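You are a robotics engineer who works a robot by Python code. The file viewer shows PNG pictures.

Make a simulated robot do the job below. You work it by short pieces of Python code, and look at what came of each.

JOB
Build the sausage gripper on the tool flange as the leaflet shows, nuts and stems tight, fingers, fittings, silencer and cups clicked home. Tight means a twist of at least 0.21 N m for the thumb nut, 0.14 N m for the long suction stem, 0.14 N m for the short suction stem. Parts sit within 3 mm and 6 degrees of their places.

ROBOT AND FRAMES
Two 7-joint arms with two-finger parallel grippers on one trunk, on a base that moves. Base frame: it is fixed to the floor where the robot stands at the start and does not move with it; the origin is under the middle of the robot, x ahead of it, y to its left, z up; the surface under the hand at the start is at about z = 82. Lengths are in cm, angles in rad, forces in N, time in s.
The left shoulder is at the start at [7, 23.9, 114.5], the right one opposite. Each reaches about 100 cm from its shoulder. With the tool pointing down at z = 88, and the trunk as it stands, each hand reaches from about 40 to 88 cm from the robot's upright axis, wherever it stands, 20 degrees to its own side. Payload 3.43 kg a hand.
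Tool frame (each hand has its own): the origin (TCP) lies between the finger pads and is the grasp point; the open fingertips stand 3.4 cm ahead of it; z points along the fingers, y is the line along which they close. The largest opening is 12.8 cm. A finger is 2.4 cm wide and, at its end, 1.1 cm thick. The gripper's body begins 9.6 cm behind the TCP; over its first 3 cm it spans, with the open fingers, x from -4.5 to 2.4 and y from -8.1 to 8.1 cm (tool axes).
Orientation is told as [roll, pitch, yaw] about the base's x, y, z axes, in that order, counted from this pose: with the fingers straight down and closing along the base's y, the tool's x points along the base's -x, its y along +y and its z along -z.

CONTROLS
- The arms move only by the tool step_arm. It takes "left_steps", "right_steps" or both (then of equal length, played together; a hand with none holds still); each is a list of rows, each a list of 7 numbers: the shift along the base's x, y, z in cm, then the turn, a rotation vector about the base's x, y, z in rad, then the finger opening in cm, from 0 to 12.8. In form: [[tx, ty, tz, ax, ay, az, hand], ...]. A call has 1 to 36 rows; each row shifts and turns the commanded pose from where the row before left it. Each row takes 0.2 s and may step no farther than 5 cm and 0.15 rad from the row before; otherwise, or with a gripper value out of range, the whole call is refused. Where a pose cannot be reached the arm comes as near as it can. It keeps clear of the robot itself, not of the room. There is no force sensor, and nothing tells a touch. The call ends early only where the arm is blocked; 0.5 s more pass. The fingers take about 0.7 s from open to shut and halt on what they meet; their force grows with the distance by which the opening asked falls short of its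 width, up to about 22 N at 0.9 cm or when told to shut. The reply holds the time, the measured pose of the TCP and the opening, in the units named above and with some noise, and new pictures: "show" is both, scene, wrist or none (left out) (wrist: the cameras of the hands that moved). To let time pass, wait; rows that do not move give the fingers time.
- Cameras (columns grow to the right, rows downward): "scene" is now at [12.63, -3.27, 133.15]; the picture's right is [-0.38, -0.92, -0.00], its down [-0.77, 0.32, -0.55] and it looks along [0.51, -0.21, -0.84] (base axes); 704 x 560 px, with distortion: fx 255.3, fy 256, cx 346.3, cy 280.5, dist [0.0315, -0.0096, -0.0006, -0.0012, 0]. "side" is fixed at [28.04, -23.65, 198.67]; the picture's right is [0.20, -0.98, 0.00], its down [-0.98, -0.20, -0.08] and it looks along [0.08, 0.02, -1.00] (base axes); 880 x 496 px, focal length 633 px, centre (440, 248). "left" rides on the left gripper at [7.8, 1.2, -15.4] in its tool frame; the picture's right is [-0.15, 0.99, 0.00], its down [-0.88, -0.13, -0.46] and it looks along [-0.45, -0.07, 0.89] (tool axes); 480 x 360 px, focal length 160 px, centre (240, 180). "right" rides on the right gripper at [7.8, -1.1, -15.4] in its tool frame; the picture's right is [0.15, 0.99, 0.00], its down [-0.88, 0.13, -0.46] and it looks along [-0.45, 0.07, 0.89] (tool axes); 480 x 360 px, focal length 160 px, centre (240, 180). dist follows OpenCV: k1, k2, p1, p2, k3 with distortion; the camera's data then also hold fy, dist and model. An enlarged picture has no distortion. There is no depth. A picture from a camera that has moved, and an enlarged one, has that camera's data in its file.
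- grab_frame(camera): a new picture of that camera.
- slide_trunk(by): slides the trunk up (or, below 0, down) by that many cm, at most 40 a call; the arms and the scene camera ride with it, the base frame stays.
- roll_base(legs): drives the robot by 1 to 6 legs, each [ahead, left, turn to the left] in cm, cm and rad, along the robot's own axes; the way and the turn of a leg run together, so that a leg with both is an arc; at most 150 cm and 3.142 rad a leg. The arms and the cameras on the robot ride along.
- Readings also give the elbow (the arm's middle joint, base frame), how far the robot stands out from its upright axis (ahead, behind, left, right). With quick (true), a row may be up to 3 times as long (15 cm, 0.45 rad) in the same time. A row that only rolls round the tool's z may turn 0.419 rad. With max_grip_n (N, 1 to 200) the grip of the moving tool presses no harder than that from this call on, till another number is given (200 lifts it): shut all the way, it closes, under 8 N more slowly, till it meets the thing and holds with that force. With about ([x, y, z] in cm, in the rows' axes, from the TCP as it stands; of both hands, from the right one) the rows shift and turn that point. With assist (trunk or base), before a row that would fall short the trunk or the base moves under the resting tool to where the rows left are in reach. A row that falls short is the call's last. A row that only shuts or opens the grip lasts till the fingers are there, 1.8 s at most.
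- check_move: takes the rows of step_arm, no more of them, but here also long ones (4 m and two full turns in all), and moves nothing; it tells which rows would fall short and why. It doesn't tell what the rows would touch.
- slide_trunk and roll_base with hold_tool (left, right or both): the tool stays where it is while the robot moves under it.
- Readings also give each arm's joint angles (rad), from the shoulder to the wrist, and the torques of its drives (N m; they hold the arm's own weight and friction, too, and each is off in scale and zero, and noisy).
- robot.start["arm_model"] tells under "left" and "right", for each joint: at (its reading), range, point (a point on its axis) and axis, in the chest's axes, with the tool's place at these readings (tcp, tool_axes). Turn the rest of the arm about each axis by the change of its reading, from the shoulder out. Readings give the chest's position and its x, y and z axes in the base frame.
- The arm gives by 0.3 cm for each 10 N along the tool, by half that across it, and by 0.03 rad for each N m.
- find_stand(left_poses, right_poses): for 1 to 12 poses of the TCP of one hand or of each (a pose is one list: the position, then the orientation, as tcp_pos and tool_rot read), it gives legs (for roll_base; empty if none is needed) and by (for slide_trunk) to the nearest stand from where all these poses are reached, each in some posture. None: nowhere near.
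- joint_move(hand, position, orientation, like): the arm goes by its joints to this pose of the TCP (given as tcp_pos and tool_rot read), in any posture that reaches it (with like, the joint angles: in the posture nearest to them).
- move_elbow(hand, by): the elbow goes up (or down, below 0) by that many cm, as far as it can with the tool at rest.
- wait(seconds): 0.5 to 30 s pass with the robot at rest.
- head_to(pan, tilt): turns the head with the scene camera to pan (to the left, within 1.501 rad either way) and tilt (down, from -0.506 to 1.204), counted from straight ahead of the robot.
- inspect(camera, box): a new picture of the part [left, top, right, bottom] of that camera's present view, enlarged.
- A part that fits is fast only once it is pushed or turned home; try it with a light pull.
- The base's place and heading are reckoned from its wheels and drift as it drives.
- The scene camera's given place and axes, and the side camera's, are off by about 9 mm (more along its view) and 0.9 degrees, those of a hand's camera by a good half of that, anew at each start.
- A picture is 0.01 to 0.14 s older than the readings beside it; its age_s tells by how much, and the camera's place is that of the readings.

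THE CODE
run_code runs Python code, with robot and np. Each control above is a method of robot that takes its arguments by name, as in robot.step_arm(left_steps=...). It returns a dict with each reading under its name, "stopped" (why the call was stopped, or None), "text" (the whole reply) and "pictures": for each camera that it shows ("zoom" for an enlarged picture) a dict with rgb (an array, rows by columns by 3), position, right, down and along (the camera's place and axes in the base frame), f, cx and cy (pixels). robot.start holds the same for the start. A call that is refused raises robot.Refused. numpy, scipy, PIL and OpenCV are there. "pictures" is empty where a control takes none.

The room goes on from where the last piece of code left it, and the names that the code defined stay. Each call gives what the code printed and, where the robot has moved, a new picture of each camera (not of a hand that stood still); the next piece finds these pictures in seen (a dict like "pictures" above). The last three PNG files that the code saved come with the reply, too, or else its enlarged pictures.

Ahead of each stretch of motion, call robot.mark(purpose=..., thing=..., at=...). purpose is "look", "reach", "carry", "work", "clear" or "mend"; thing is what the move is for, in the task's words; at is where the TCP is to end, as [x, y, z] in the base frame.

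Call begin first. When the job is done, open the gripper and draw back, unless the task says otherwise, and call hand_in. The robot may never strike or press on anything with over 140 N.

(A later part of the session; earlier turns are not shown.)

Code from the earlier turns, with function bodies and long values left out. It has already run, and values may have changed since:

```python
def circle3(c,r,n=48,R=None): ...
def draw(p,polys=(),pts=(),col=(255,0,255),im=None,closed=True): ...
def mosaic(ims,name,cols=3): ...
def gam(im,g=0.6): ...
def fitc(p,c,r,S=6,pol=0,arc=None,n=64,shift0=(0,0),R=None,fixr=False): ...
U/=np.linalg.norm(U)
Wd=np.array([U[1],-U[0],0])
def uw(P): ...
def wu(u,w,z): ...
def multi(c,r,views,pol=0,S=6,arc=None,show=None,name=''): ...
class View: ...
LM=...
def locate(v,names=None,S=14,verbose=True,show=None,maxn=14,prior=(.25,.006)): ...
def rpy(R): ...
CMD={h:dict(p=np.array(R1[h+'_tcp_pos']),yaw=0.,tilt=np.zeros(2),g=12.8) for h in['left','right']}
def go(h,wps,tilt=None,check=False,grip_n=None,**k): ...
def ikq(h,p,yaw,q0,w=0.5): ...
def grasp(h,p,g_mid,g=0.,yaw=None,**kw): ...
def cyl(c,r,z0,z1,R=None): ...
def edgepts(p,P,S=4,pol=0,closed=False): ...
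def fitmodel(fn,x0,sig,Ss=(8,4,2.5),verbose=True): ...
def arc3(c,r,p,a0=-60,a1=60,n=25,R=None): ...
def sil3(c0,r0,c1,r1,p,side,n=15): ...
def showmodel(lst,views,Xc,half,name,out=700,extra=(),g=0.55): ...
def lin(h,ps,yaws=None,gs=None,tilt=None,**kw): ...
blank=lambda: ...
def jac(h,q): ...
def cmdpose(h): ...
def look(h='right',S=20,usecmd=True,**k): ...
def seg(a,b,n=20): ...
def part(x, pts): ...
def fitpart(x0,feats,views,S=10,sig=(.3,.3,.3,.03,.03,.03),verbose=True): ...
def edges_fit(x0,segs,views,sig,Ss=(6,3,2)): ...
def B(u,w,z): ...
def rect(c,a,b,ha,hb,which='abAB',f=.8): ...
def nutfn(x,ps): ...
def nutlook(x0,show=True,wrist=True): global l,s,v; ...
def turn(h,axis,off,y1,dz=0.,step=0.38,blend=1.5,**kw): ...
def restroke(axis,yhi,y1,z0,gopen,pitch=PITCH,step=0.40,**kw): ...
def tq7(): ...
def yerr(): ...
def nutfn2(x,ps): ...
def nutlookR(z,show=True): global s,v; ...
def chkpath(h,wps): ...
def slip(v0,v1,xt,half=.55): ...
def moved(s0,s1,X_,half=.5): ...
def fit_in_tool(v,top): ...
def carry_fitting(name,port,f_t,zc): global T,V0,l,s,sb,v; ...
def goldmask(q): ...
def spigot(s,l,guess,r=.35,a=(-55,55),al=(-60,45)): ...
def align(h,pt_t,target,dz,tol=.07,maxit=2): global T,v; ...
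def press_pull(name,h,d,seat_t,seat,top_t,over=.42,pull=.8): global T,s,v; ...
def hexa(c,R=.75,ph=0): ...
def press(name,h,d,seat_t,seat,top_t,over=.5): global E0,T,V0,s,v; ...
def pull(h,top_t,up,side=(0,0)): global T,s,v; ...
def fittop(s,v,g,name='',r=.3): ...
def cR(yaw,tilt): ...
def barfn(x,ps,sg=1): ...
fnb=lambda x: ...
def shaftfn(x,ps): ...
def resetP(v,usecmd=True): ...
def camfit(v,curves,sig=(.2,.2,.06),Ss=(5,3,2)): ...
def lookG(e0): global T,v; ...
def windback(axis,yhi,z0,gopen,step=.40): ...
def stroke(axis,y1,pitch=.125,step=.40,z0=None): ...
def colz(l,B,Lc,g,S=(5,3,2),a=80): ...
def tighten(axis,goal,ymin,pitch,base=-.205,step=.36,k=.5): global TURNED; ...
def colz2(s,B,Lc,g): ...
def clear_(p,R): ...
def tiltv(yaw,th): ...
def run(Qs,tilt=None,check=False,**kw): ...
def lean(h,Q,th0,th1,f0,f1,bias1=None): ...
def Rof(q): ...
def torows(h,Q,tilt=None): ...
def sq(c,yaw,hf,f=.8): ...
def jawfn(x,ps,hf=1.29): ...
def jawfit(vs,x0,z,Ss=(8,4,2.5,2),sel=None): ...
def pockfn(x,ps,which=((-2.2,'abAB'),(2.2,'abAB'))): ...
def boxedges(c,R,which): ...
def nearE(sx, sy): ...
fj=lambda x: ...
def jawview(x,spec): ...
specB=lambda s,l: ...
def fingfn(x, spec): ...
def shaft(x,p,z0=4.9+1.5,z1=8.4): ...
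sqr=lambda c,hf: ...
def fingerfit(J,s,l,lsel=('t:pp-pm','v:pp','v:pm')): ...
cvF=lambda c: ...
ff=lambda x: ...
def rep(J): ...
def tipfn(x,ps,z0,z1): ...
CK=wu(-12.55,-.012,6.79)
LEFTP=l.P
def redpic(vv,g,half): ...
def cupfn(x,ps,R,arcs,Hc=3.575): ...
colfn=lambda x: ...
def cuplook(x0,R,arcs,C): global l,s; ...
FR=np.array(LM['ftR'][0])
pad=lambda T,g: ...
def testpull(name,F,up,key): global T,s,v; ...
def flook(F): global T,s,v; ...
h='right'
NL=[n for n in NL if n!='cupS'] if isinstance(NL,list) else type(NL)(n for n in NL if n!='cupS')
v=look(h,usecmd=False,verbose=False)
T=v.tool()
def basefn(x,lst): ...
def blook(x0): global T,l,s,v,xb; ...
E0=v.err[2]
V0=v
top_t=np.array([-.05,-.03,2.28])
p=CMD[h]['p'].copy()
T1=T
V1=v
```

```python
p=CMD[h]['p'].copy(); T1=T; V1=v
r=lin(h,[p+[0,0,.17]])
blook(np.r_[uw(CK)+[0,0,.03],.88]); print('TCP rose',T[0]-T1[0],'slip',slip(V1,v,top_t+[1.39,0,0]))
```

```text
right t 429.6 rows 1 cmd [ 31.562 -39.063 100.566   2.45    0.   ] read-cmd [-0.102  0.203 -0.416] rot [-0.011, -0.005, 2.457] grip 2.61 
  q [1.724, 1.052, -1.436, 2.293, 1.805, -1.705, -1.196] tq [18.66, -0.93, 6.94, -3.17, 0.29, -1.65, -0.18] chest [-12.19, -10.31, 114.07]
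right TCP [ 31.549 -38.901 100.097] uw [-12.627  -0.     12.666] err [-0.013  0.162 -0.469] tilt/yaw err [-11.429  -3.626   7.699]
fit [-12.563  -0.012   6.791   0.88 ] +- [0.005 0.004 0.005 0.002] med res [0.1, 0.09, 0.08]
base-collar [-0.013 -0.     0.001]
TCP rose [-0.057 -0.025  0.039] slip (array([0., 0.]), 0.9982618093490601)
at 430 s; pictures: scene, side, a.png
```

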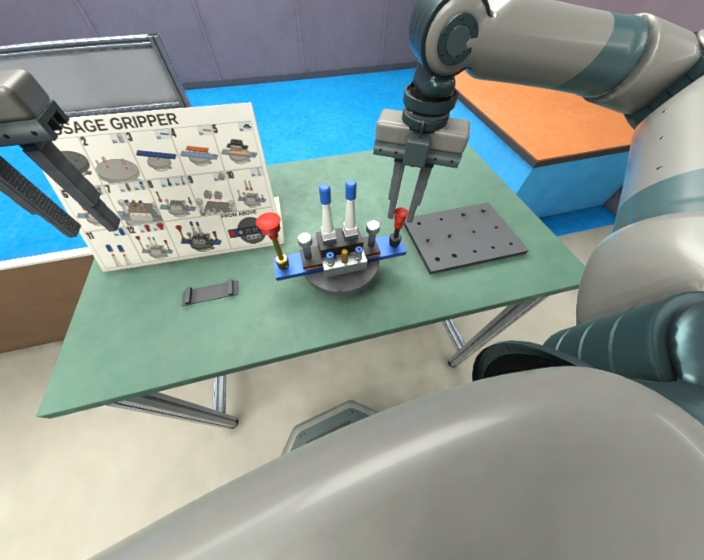

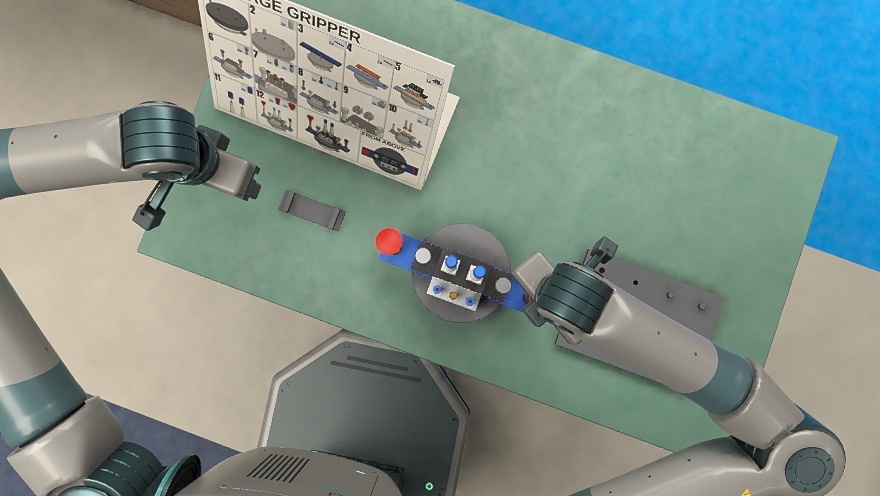

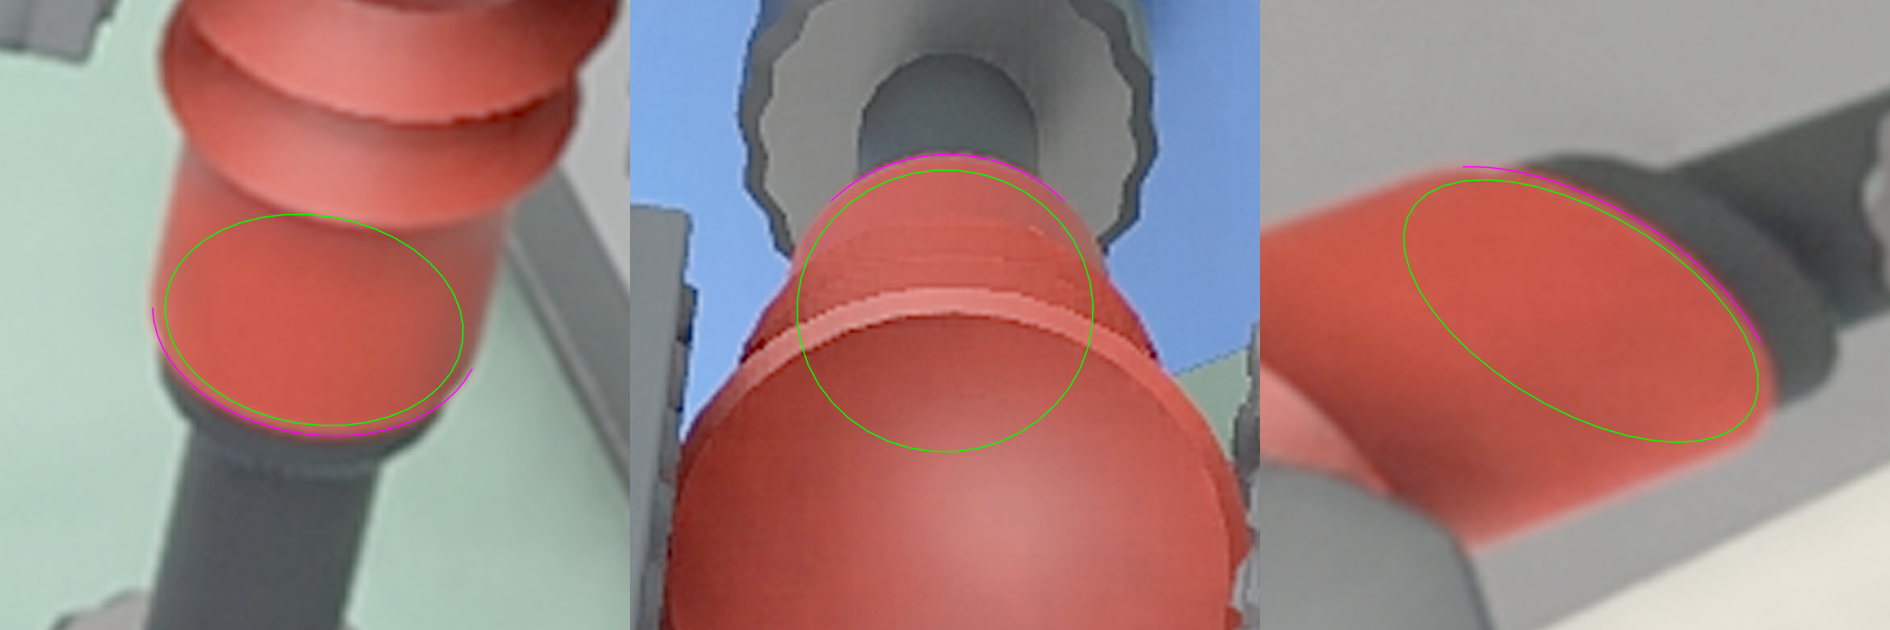

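```python
p=CMD[h]['p'].copy(); Pend=wu(-25,-2,23)
robot.mark(purpose='clear',thing='small suction cup',at=[float(a) for a in Pend])
r=lin(h,[p-[0,0,.45],p-[0,0,.45],p-[0,0,.45],p+[0,0,.3],p+[0,0,1.6]],gs=[0,4.0,4.0,4.0,4.0])
r=go(h,[(p+[0,0,5.5],None,None),(Pend,None,5.0)],rb=3.0)
s=View('scene'); locate(s,verbose=False)
a=s.crop(wu(0,0,7.5),17,1100); a['rgb']=gam(a['rgb'],.75)
mosaic([draw(a,[])],'a.png')
```

```text
right t 431.3 rows 5 cmd [ 31.562 -39.063 102.166   2.45    4.   ] read-cmd [-0.262 -0.007 -0.006] rot [-0.001, -0.004, 2.456] grip 4.01 
  q [1.758, 1.04, -1.415, 2.271, 1.85, -1.745, -1.194] tq [16.96, -3.88, 5.8, -3.65, 0.18, -0.26, -0.19] chest [-12.25, -10.35, 114.09]
right t 434.0 rows 7 cmd [ 27.622 -50.803 110.431   2.45    5.   ] read-cmd [-0.002  0.003  0.239] rot [0.004, -0.004, 2.456] grip 4.95 
  q [1.881, 1.288, -1.297, 2.18, 1.997, -1.976, -1.464] tq [12.81, -6.85, 5.29, -4.16, 0.18, -0.26, -0.2] chest [-12.38, -10.31, 114.46]
at 434 s; pictures: scene, right, side, a.png
```

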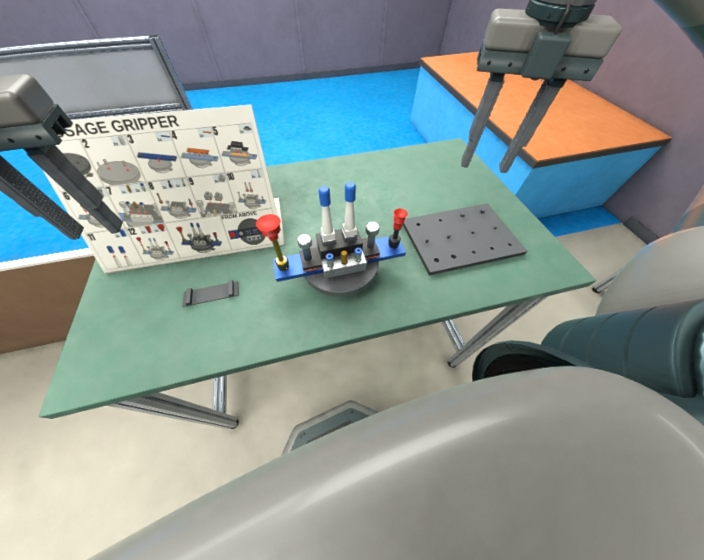

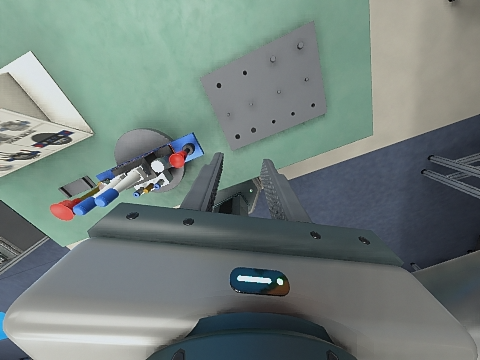

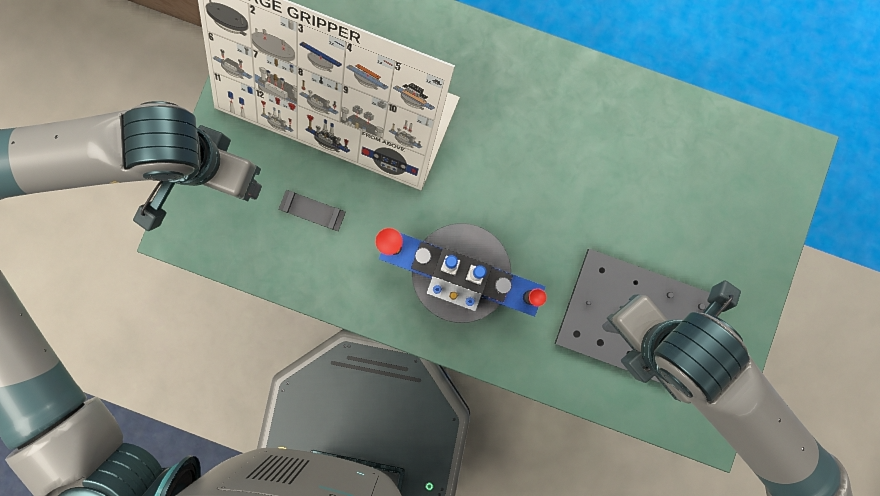

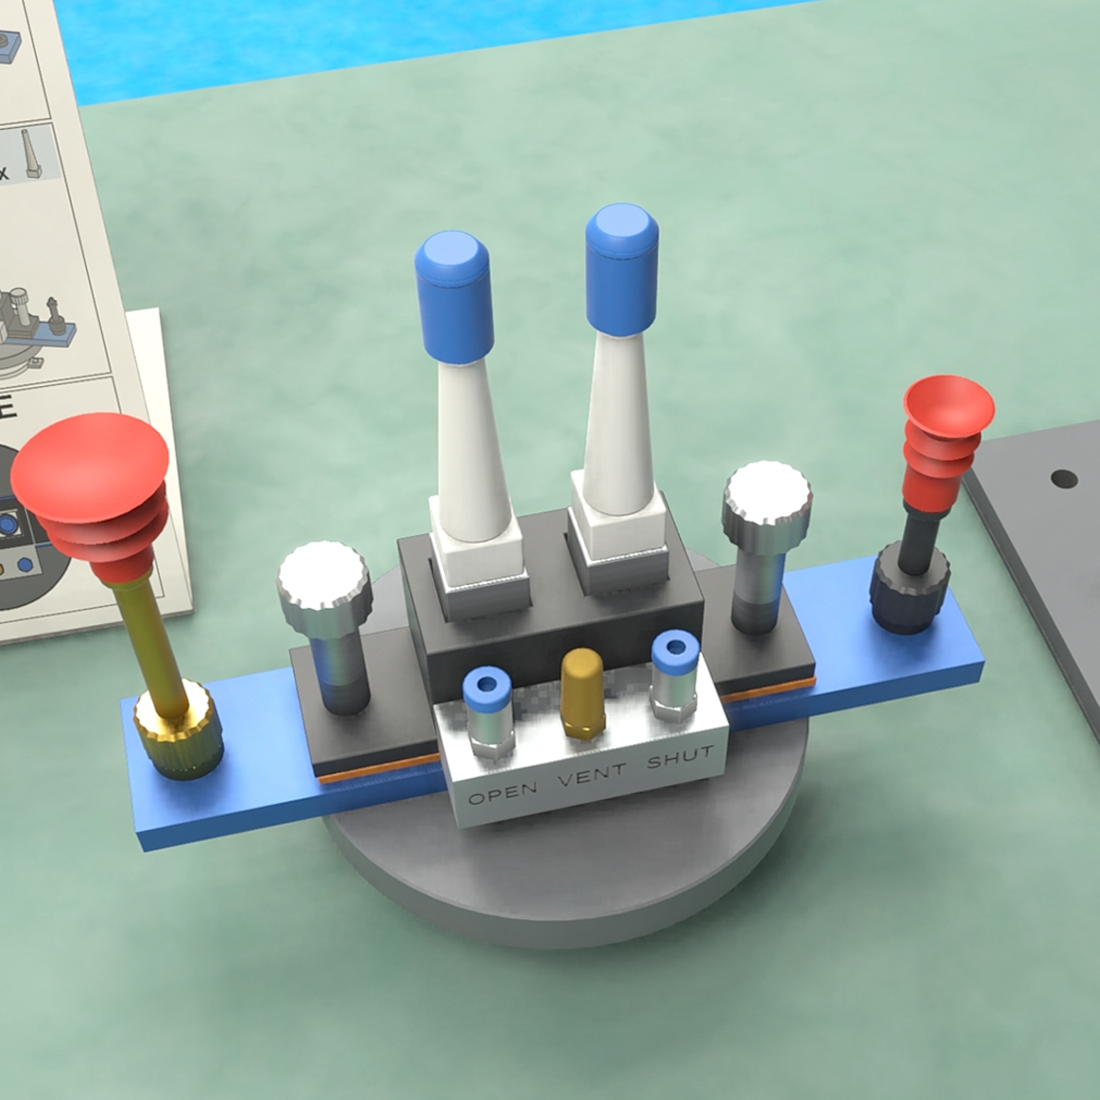

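```python
from PIL import Image
ims=[]
for box in ([95,215,215,275],[175,195,285,262]):
    r=robot.inspect(camera='scene',box=box); ims.append(r['pictures']['zoom']['rgb'])
for i,im in enumerate(ims): Image.fromarray(im).save(f'l{i}.png')
r=robot.inspect(camera='side',box=[350,130,560,335]); Image.fromarray(r['pictures']['zoom']['rgb']).save('l2.png')
print([im.shape for im in ims])
```

```text
[(563, 704, 3), (563, 704, 3)]
at 434 s; pictures: l0.png, l1.png, l2.png
```

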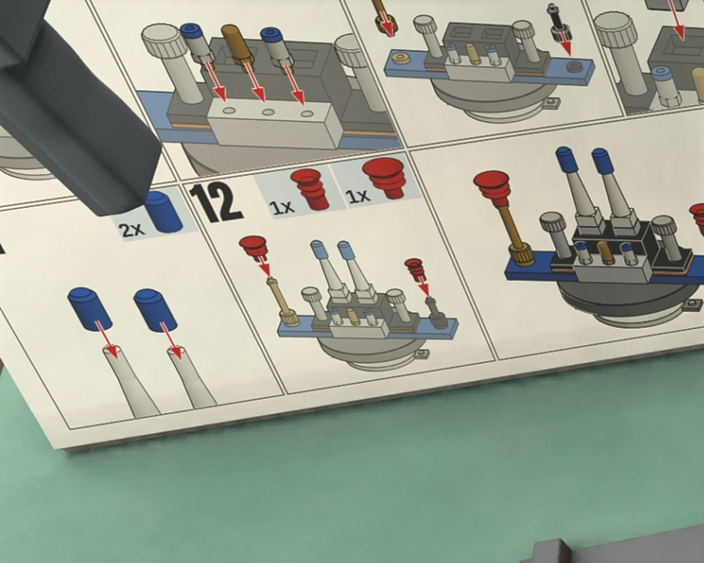

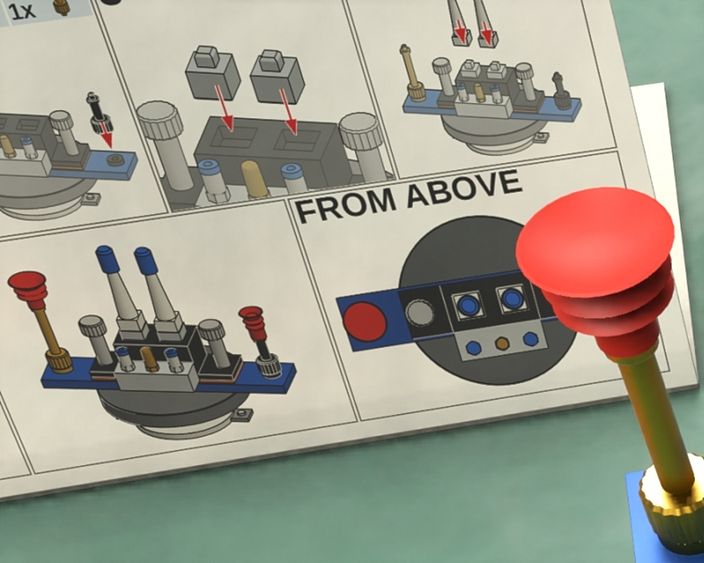

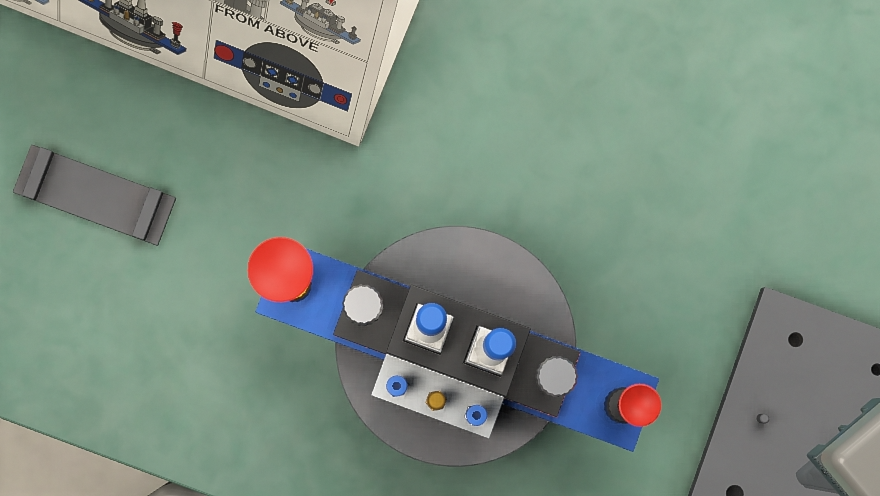

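```python
s=View('scene'); locate(s,verbose=False); v=look('right',usecmd=False,verbose=False)
l=View('left'); l.P=LEFTP; locate(l,names=NL,verbose=False)
pp=[]
for vv,Xc,hf in ((l,wu(12.45,0,10.6),2.6),(l,CK+[0,0,.6],2.6),(s,wu(0,-4.3,5.2),4.3),(v,wu(0,-4.3,5.2),4.3),(s,wu(0,0,8),4.5),(s,CK+[0,0,1.2],3.2)):
    a=vv.crop(Xc,hf,620); a['rgb']=gam(a['rgb'],.65); pp.append(draw(a,[]))
mosaic(pp[:3],'a.png'); mosaic(pp[3:],'b.png')
for nm,c,r in (('ftR',FR,.3),('ftL',LM['ftL'][0],.3),('cupS',CK+[0,0,3.6],1.39)):
    s.around(c,2.0); f=fitc(s.p,c,r,S=6); print(nm,f['sh'],round(f['r'],3),f['q'])
print([k for k in LM])
```

```text
right TCP [ 27.677 -50.764 110.499] uw [-24.952  -1.951  23.068] err [0.056 0.039 0.068] tilt/yaw err [ 3.884 -2.801  6.195]
ftR [-0.005 -0.028] 0.284 1.0
ftL [ 0.098 -0.049] 0.285 1.0
cupS [ 0.587 -3.38 ] 1.39 0.984375
['rim', 'rh1', 'rh2', 'nutL', 'nutR', 'rhG', 'ftL']
at 434 s; pictures: a.png, b.png
```

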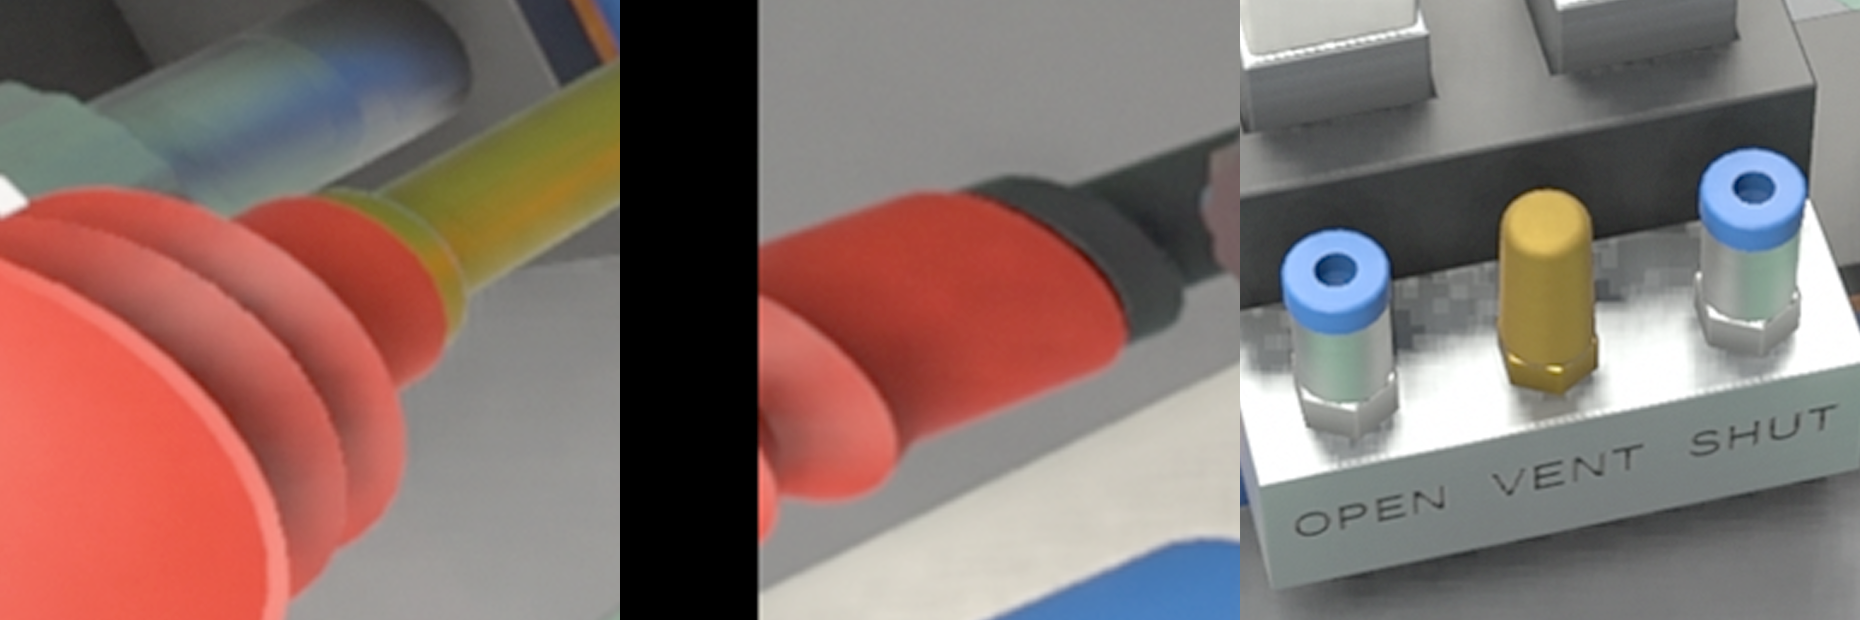

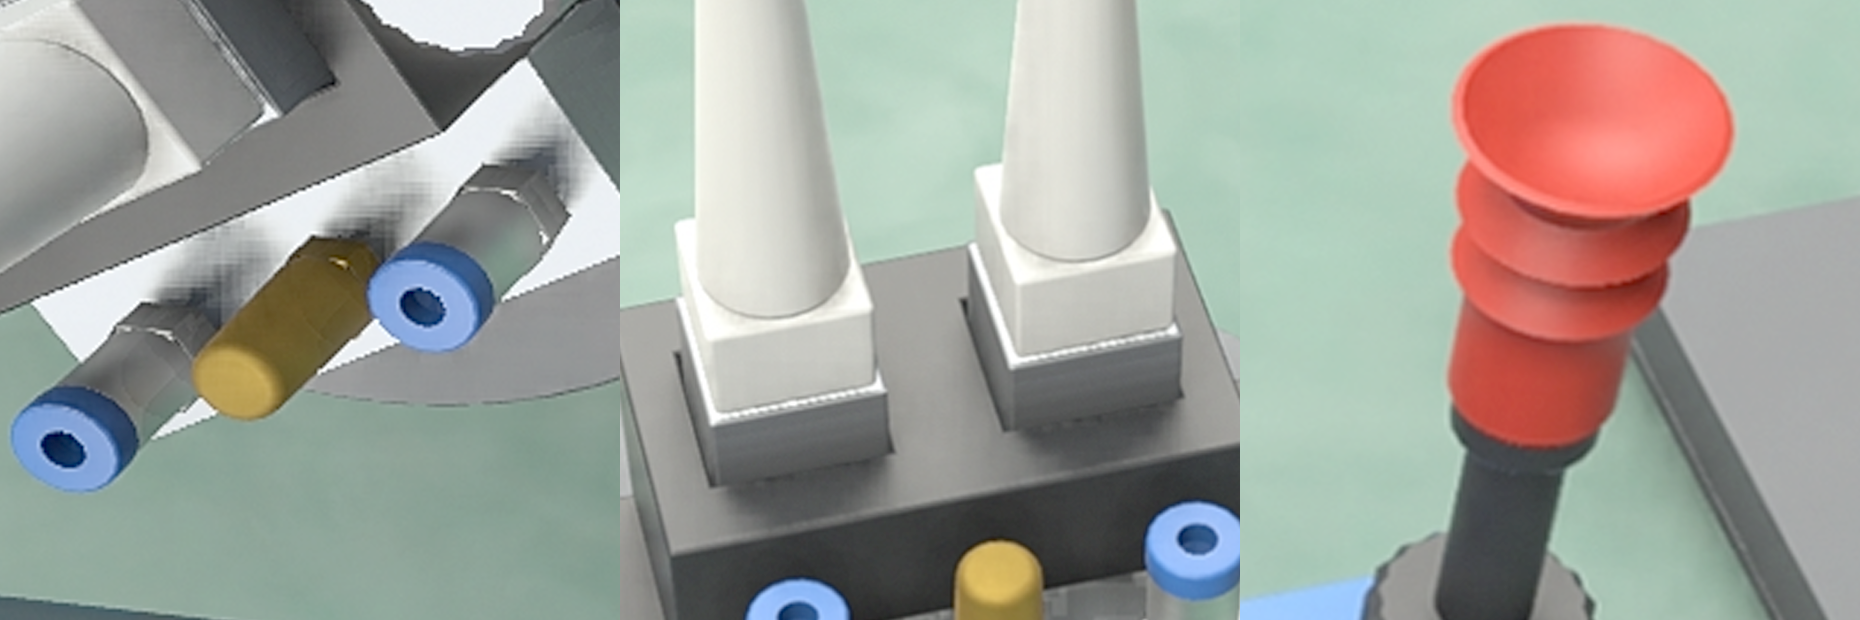

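```python
s=View('scene'); locate(s,verbose=False); v=look(h,usecmd=False,verbose=False); T=v.tool()
l=View('left'); l.P=LEFTP; locate(l,names=NL,verbose=False)
Xc=CK+[0,0,.03]
for vv in (s,v,l): vv.around(Xc+[0,0,1],3.2)
LB=[(s,(-80,80)),(v,(-75,75)),(l,(-30,75))]
xb=fitmodel(lambda x:basefn(x,LB),np.r_[uw(CK)+[0,0,.05],.88],[.2,.2,.2,.002],Ss=(5,4,3,2)); print('base-collar',xb[:3]-uw(CK))
c_,r_=multi(CK+[0,0,3.65],1.39,[s.p,v.p],0,6,name='cupS'); print('rim-collar',uw(c_)-uw(CK))
for vv in (s,v,l): vv.around(Xc,1.8)
pp=[]
for vv in (s,v,l):
    a=vv.crop(Xc,1.7,630); a['rgb']=gam(a['rgb'],.55); pp.append(draw(a,[circle3(CK,.8,40)],col=(0,255,0)))
mosaic(pp,'a.png')
```

```text
right TCP [ 27.677 -50.764 110.499] uw [-24.953  -1.951  23.068] err [0.056 0.039 0.068] tilt/yaw err [ 3.879 -2.808  6.194]
fit [-12.56   -0.006   6.914   0.881] +- [0.006 0.006 0.006 0.002] med res [0.24, 0.06, 0.21]
base-collar [-0.01   0.006  0.124]
cupS [ 31.556 -38.819  97.962] r 1.395 [[-0.0, -0.0], [0.0, 0.0]] [-12.546  -0.006  10.531]
rim-collar [0.004 0.006 3.741]
at 434 s; pictures: a.png
```

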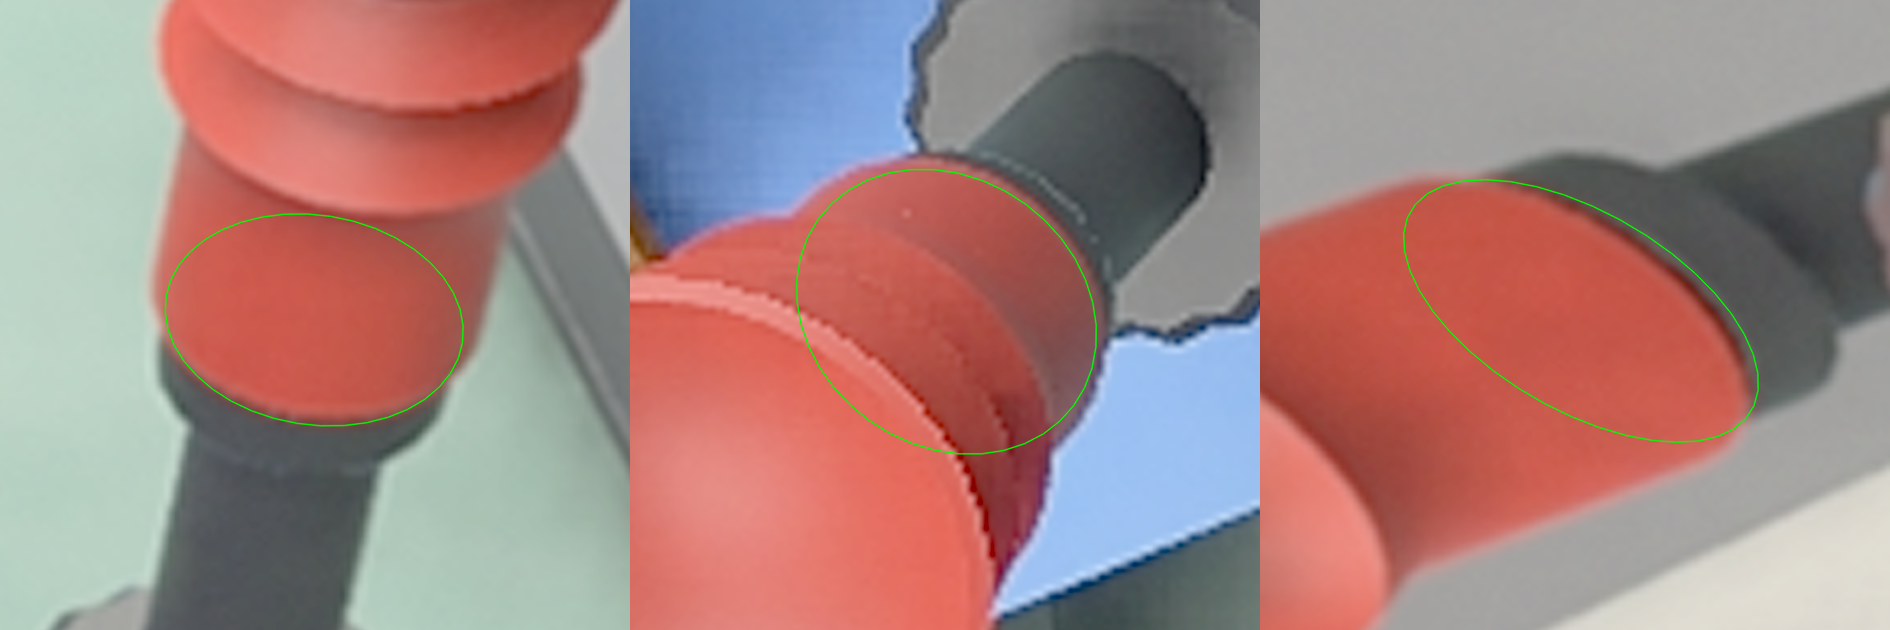

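```python
RIM=c_.copy(); Hs=RIM+[0,0,4.6]
robot.mark(purpose='mend',thing='small suction cup',at=[float(a) for a in RIM+[0,0,2.2]])
r=go(h,[(Hs+[0,0,3.0],None,3.9),(Hs,None,3.9)],rb=2.5)
s=View('scene'); locate(s,verbose=False); v=look(h,usecmd=False,verbose=False); T=v.tool()
for vv in (s,v): vv.around(RIM,2.5)
c_,r_=multi(RIM,1.39,[s.p,v.p],0,6,name='cupS'); print('in tool',(c_-T[0])@T[1],'world d',c_-T[0])
```

```text
right t 435.8 rows 7 cmd [ 31.556 -38.819 102.562   2.45    3.9  ] read-cmd [-0.096  0.029 -0.172] rot [-0.002, -0.002, 2.455] grip 3.94 
  q [1.758, 1.031, -1.412, 2.272, 1.85, -1.745, -1.183] tq [16.16, -3.03, 5.61, -3.17, 0.0, -0.1, -0.24] chest [-12.35, -10.35, 114.24]
right TCP [ 31.64  -38.752 102.429] uw [-12.465   0.067  14.998] err [ 0.084  0.068 -0.133] tilt/yaw err [-0.885 -0.5    5.682]
cupS [ 31.556 -38.828  97.958] r 1.390 [[0.1, 0.0], [-0.2, -0.0]] [-12.554  -0.005  10.528]
in tool [-0.015  0.116  4.47 ] world d [-0.084 -0.076 -4.47 ]
at 436 s; pictures: scene, right, side, 4396_zoom.png, 4397_zoom.png, 4398_zoom.png
```

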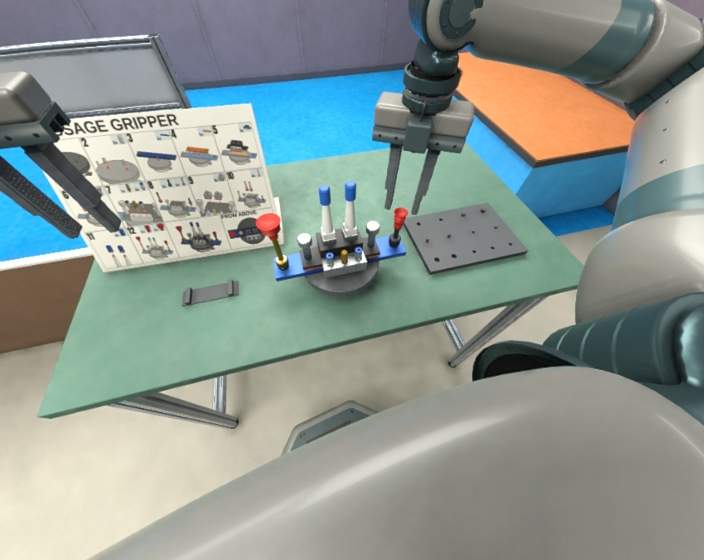

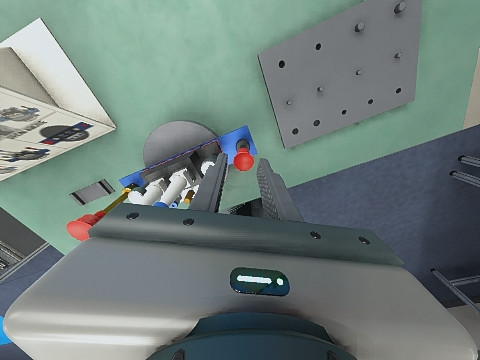

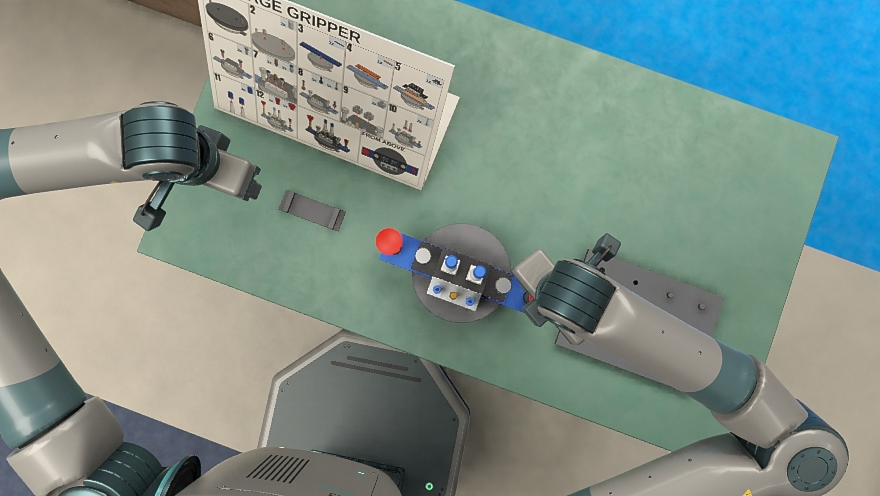

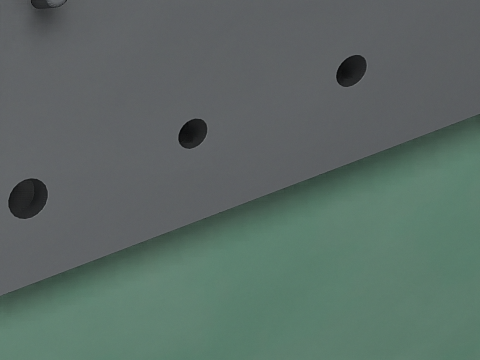

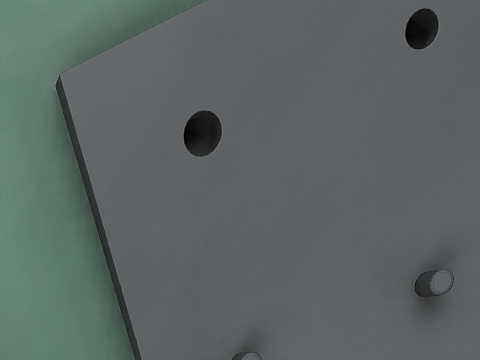

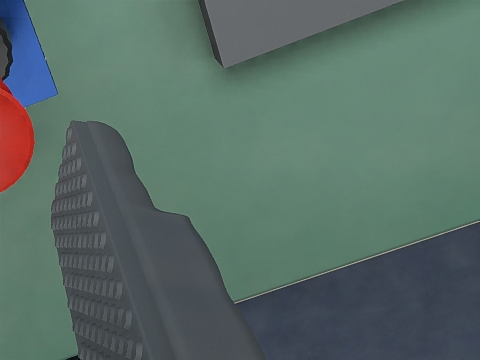

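```python
p=np.r_[31.50,-38.97,CMD[h]['p'][2]]
r=lin(h,[p-[0,0,z] for z in (.8,1.7,2.2,2.45,2.45,2.45)],gs=[3.9,3.9,3.9,3.9,0,0])
s=View('scene'); locate(s,verbose=False); v=look(h,usecmd=False,verbose=False); T=v.tool()
for vv in (s,v): vv.around(RIM,2.5)
c_,r_=multi(RIM,1.39,[s.p,v.p],0,6,name='cupS'); top_t=(c_-T[0])@T[1]; print('in tool',top_t)
p=CMD[h]['p'].copy()
r=lin(h,[p+[.06,.1,.4],p+[.1,.16,1.2],p+[.1,.16,2.3],p+[.1,.16,3.1]])
blook(np.r_[uw(CK)+[0,0,3.1],.88])
```

```text
right t 437.6 rows 6 cmd [ 31.5   -38.97  100.112   2.45    0.   ] read-cmd [-0.13   0.17   0.018] rot [-0.002, -0.004, 2.455] grip 2.62 
  q [1.71, 1.044, -1.426, 2.293, 1.799, -1.717, -1.185] tq [16.08, -2.57, 5.64, -2.89, 0.17, -0.18, -0.25] chest [-12.36, -10.35, 114.24]
right TCP [ 31.558 -38.859 100.051] uw [-12.584   0.002  12.62 ] err [ 0.058  0.111 -0.061] tilt/yaw err [-0.025 -3.355  5.44 ]
cupS [ 31.554 -38.853  97.929] r 1.392 [[-0.2, -0.0], [0.3, 0.0]] [-12.579  -0.003  10.498]
in tool [ 0.    -0.002  2.122]
right t 438.9 rows 4 cmd [ 31.6   -38.81  103.212   2.45    0.   ] read-cmd [ 0.14   0.25  -0.092] rot [-0.003, -0.004, 2.457] grip 2.62 
  q [1.759, 1.023, -1.391, 2.26, 1.866, -1.763, -1.183] tq [17.04, -4.06, 5.88, -3.6, 0.19, -0.24, -0.24] chest [-12.36, -10.35, 114.24]
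right TCP [ 31.733 -38.655 103.15 ] uw [-12.355   0.143  15.719] err [ 0.133  0.155 -0.062] tilt/yaw err [-1.198 -2.096  6.415]
fit [-12.342   0.166   9.994   0.88 ] +- [0.006 0.004 0.007 0.002] med res [0.08, 0.14, 2.5]
base-collar [0.208 0.178 3.204]
at 439 s; pictures: scene, right, side, a.png
```

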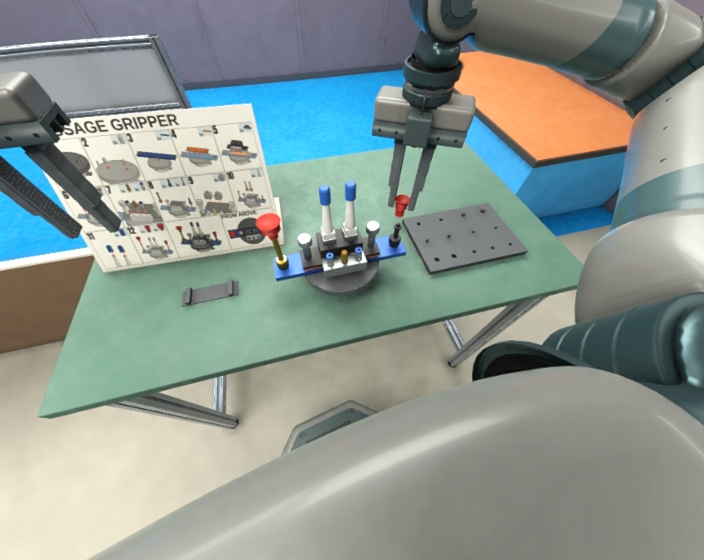

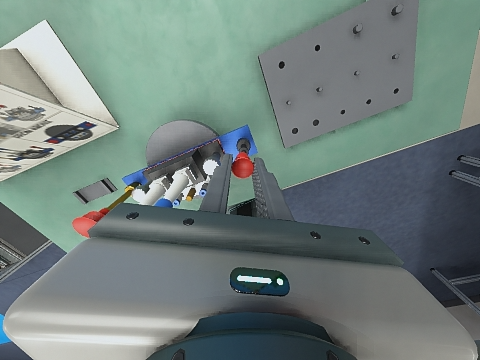

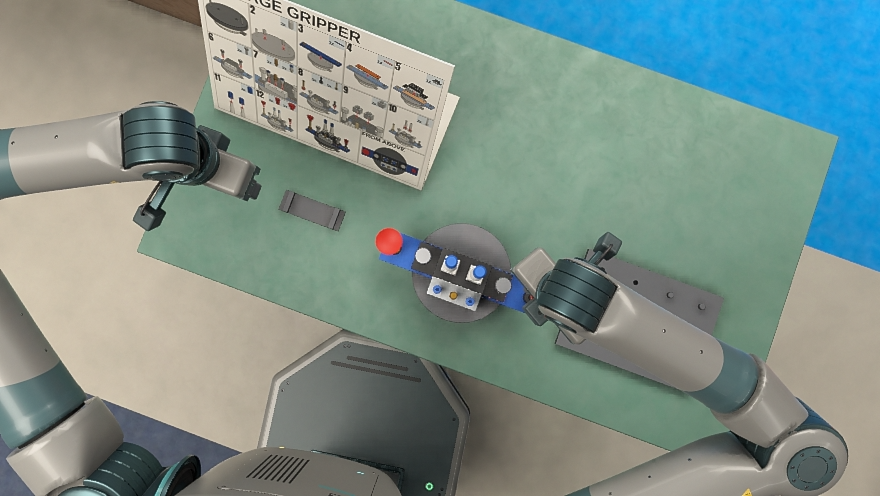

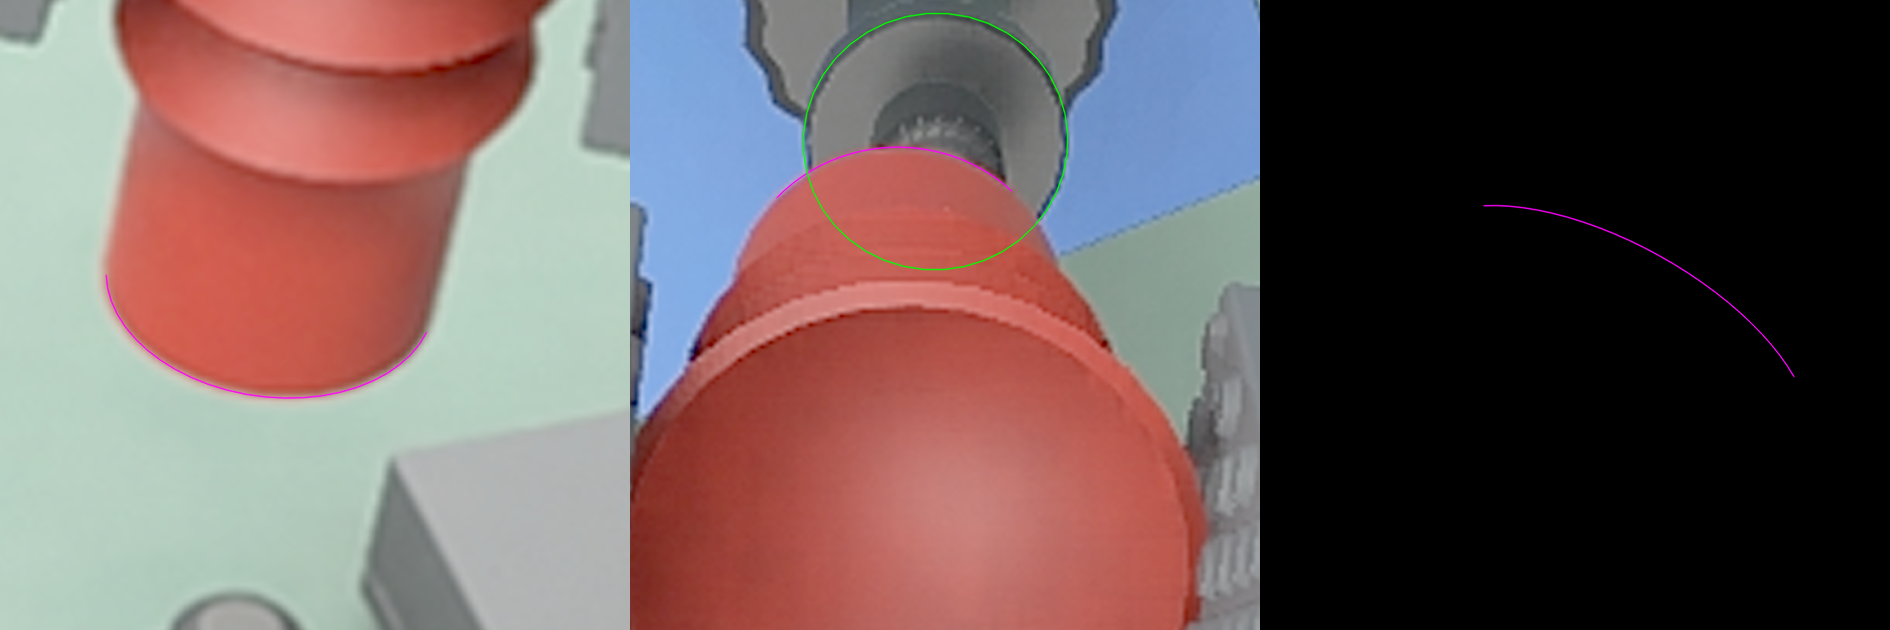

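```python
p=np.r_[31.51,-38.94,0]
r=lin(h,[p+[0.04,0.06,102.7],p+[0,0,101.9],p+[0,0,101.3],p+[0,0,101.05]])
blook(np.r_[uw(CK)+[0,0,1.05],.88])
```

```text
right t 440.0 rows 4 cmd [ 31.51 -38.94 101.05   2.45   0.  ] read-cmd [-0.13 -0.09 -0.06] rot [-0.002, -0.003, 2.455] grip 2.62 
  q [1.717, 1.04, -1.405, 2.283, 1.819, -1.737, -1.189] tq [16.1, -2.52, 5.66, -2.9, 0.02, -0.1, -0.27] chest [-12.35, -10.35, 114.24]
right TCP [ 31.617 -38.939 101.039] uw [-12.654   0.073  13.608] err [ 0.107  0.001 -0.011] tilt/yaw err [ 0.449 -2.87   5.539]
fit [-12.646   0.092   7.894   0.88 ] +- [0.005 0.004 0.006 0.002] med res [0.23, 0.1, 0.26]
base-collar [-0.096  0.104  1.104]
at 440 s; pictures: scene, right, side, a.png
```

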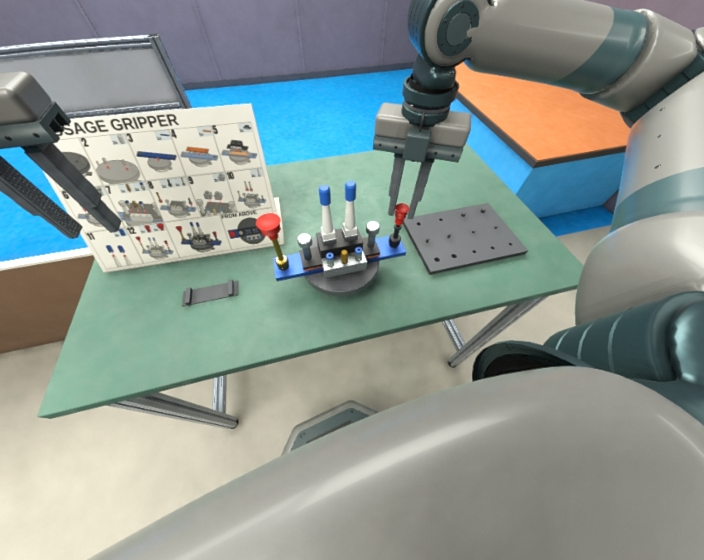

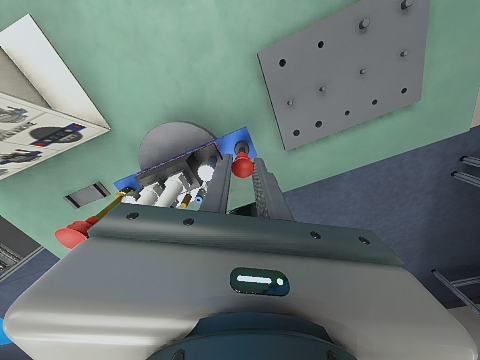

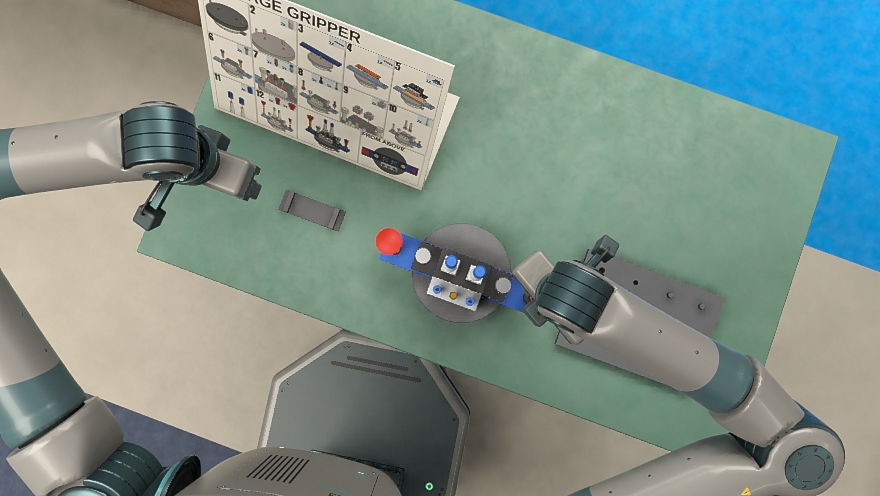

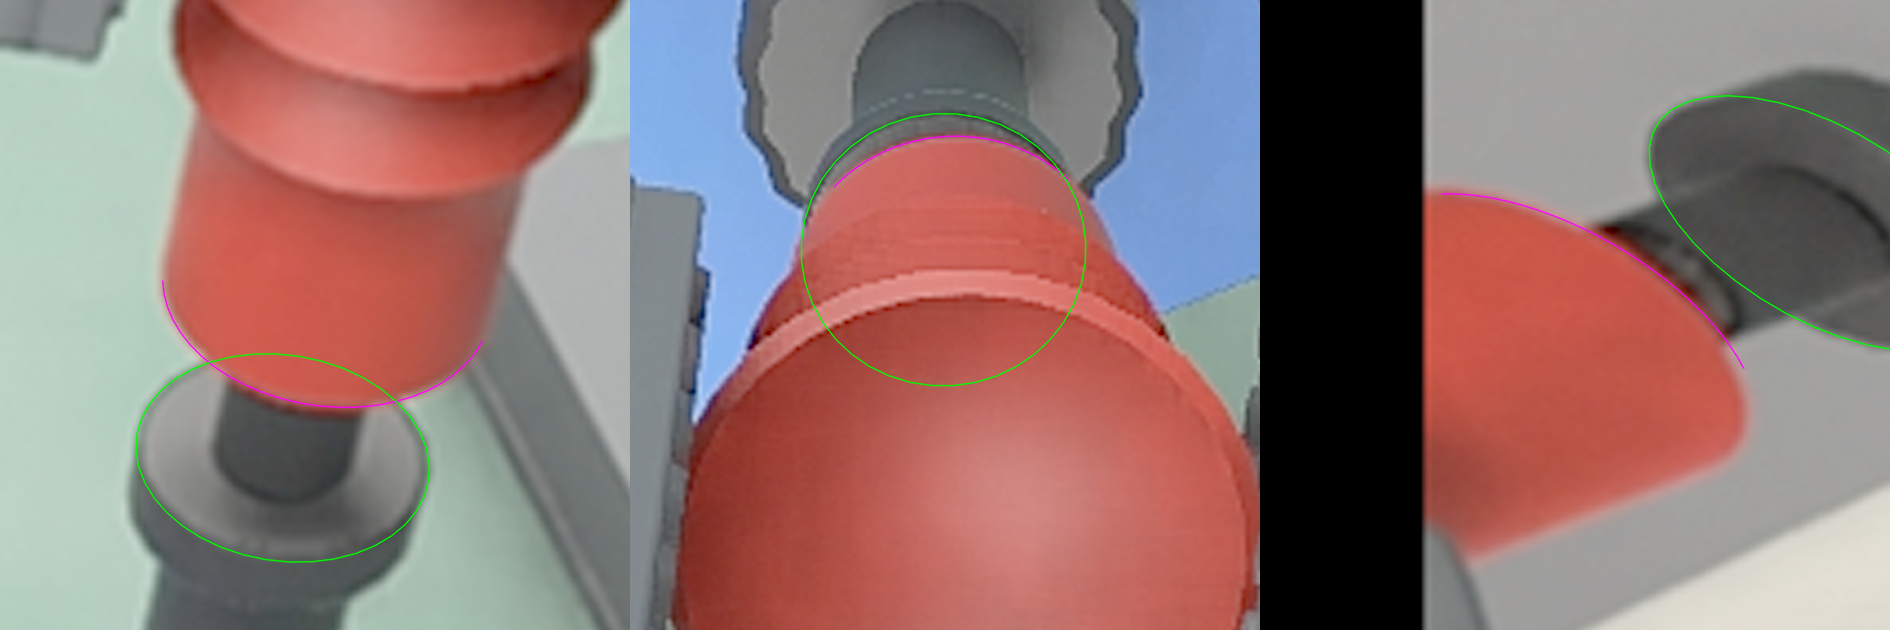

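```python
p=CMD[h]['p']+(.062*U-.072*Wd)
r=lin(h,[p-[0,0,z] for z in (.08,.28,.52,.76)])
blook(np.r_[uw(CK)+[0,0,.35],.88])
```

```text
right t 441.2 rows 4 cmd [ 31.449 -38.867 100.29    2.45    0.   ] read-cmd [-0.059  0.057  0.09 ] rot [-0.002, -0.003, 2.455] grip 2.62 
  q [1.726, 1.04, -1.435, 2.29, 1.808, -1.717, -1.187] tq [16.69, -2.56, 5.69, -3.33, 0.18, -0.12, -0.27] chest [-12.38, -10.17, 114.12]
right TCP [ 31.515 -38.821 100.331] uw [-12.553  -0.046  12.9  ] err [0.066 0.047 0.041] tilt/yaw err [-2.789 -1.713  6.841]
fit [-12.517  -0.019   7.148   0.88 ] +- [0.006 0.005 0.005 0.002] med res [0.23, 0.18, 0.08]
base-collar [ 0.033 -0.007  0.358]
at 441 s; pictures: scene, right, side, a.png
```

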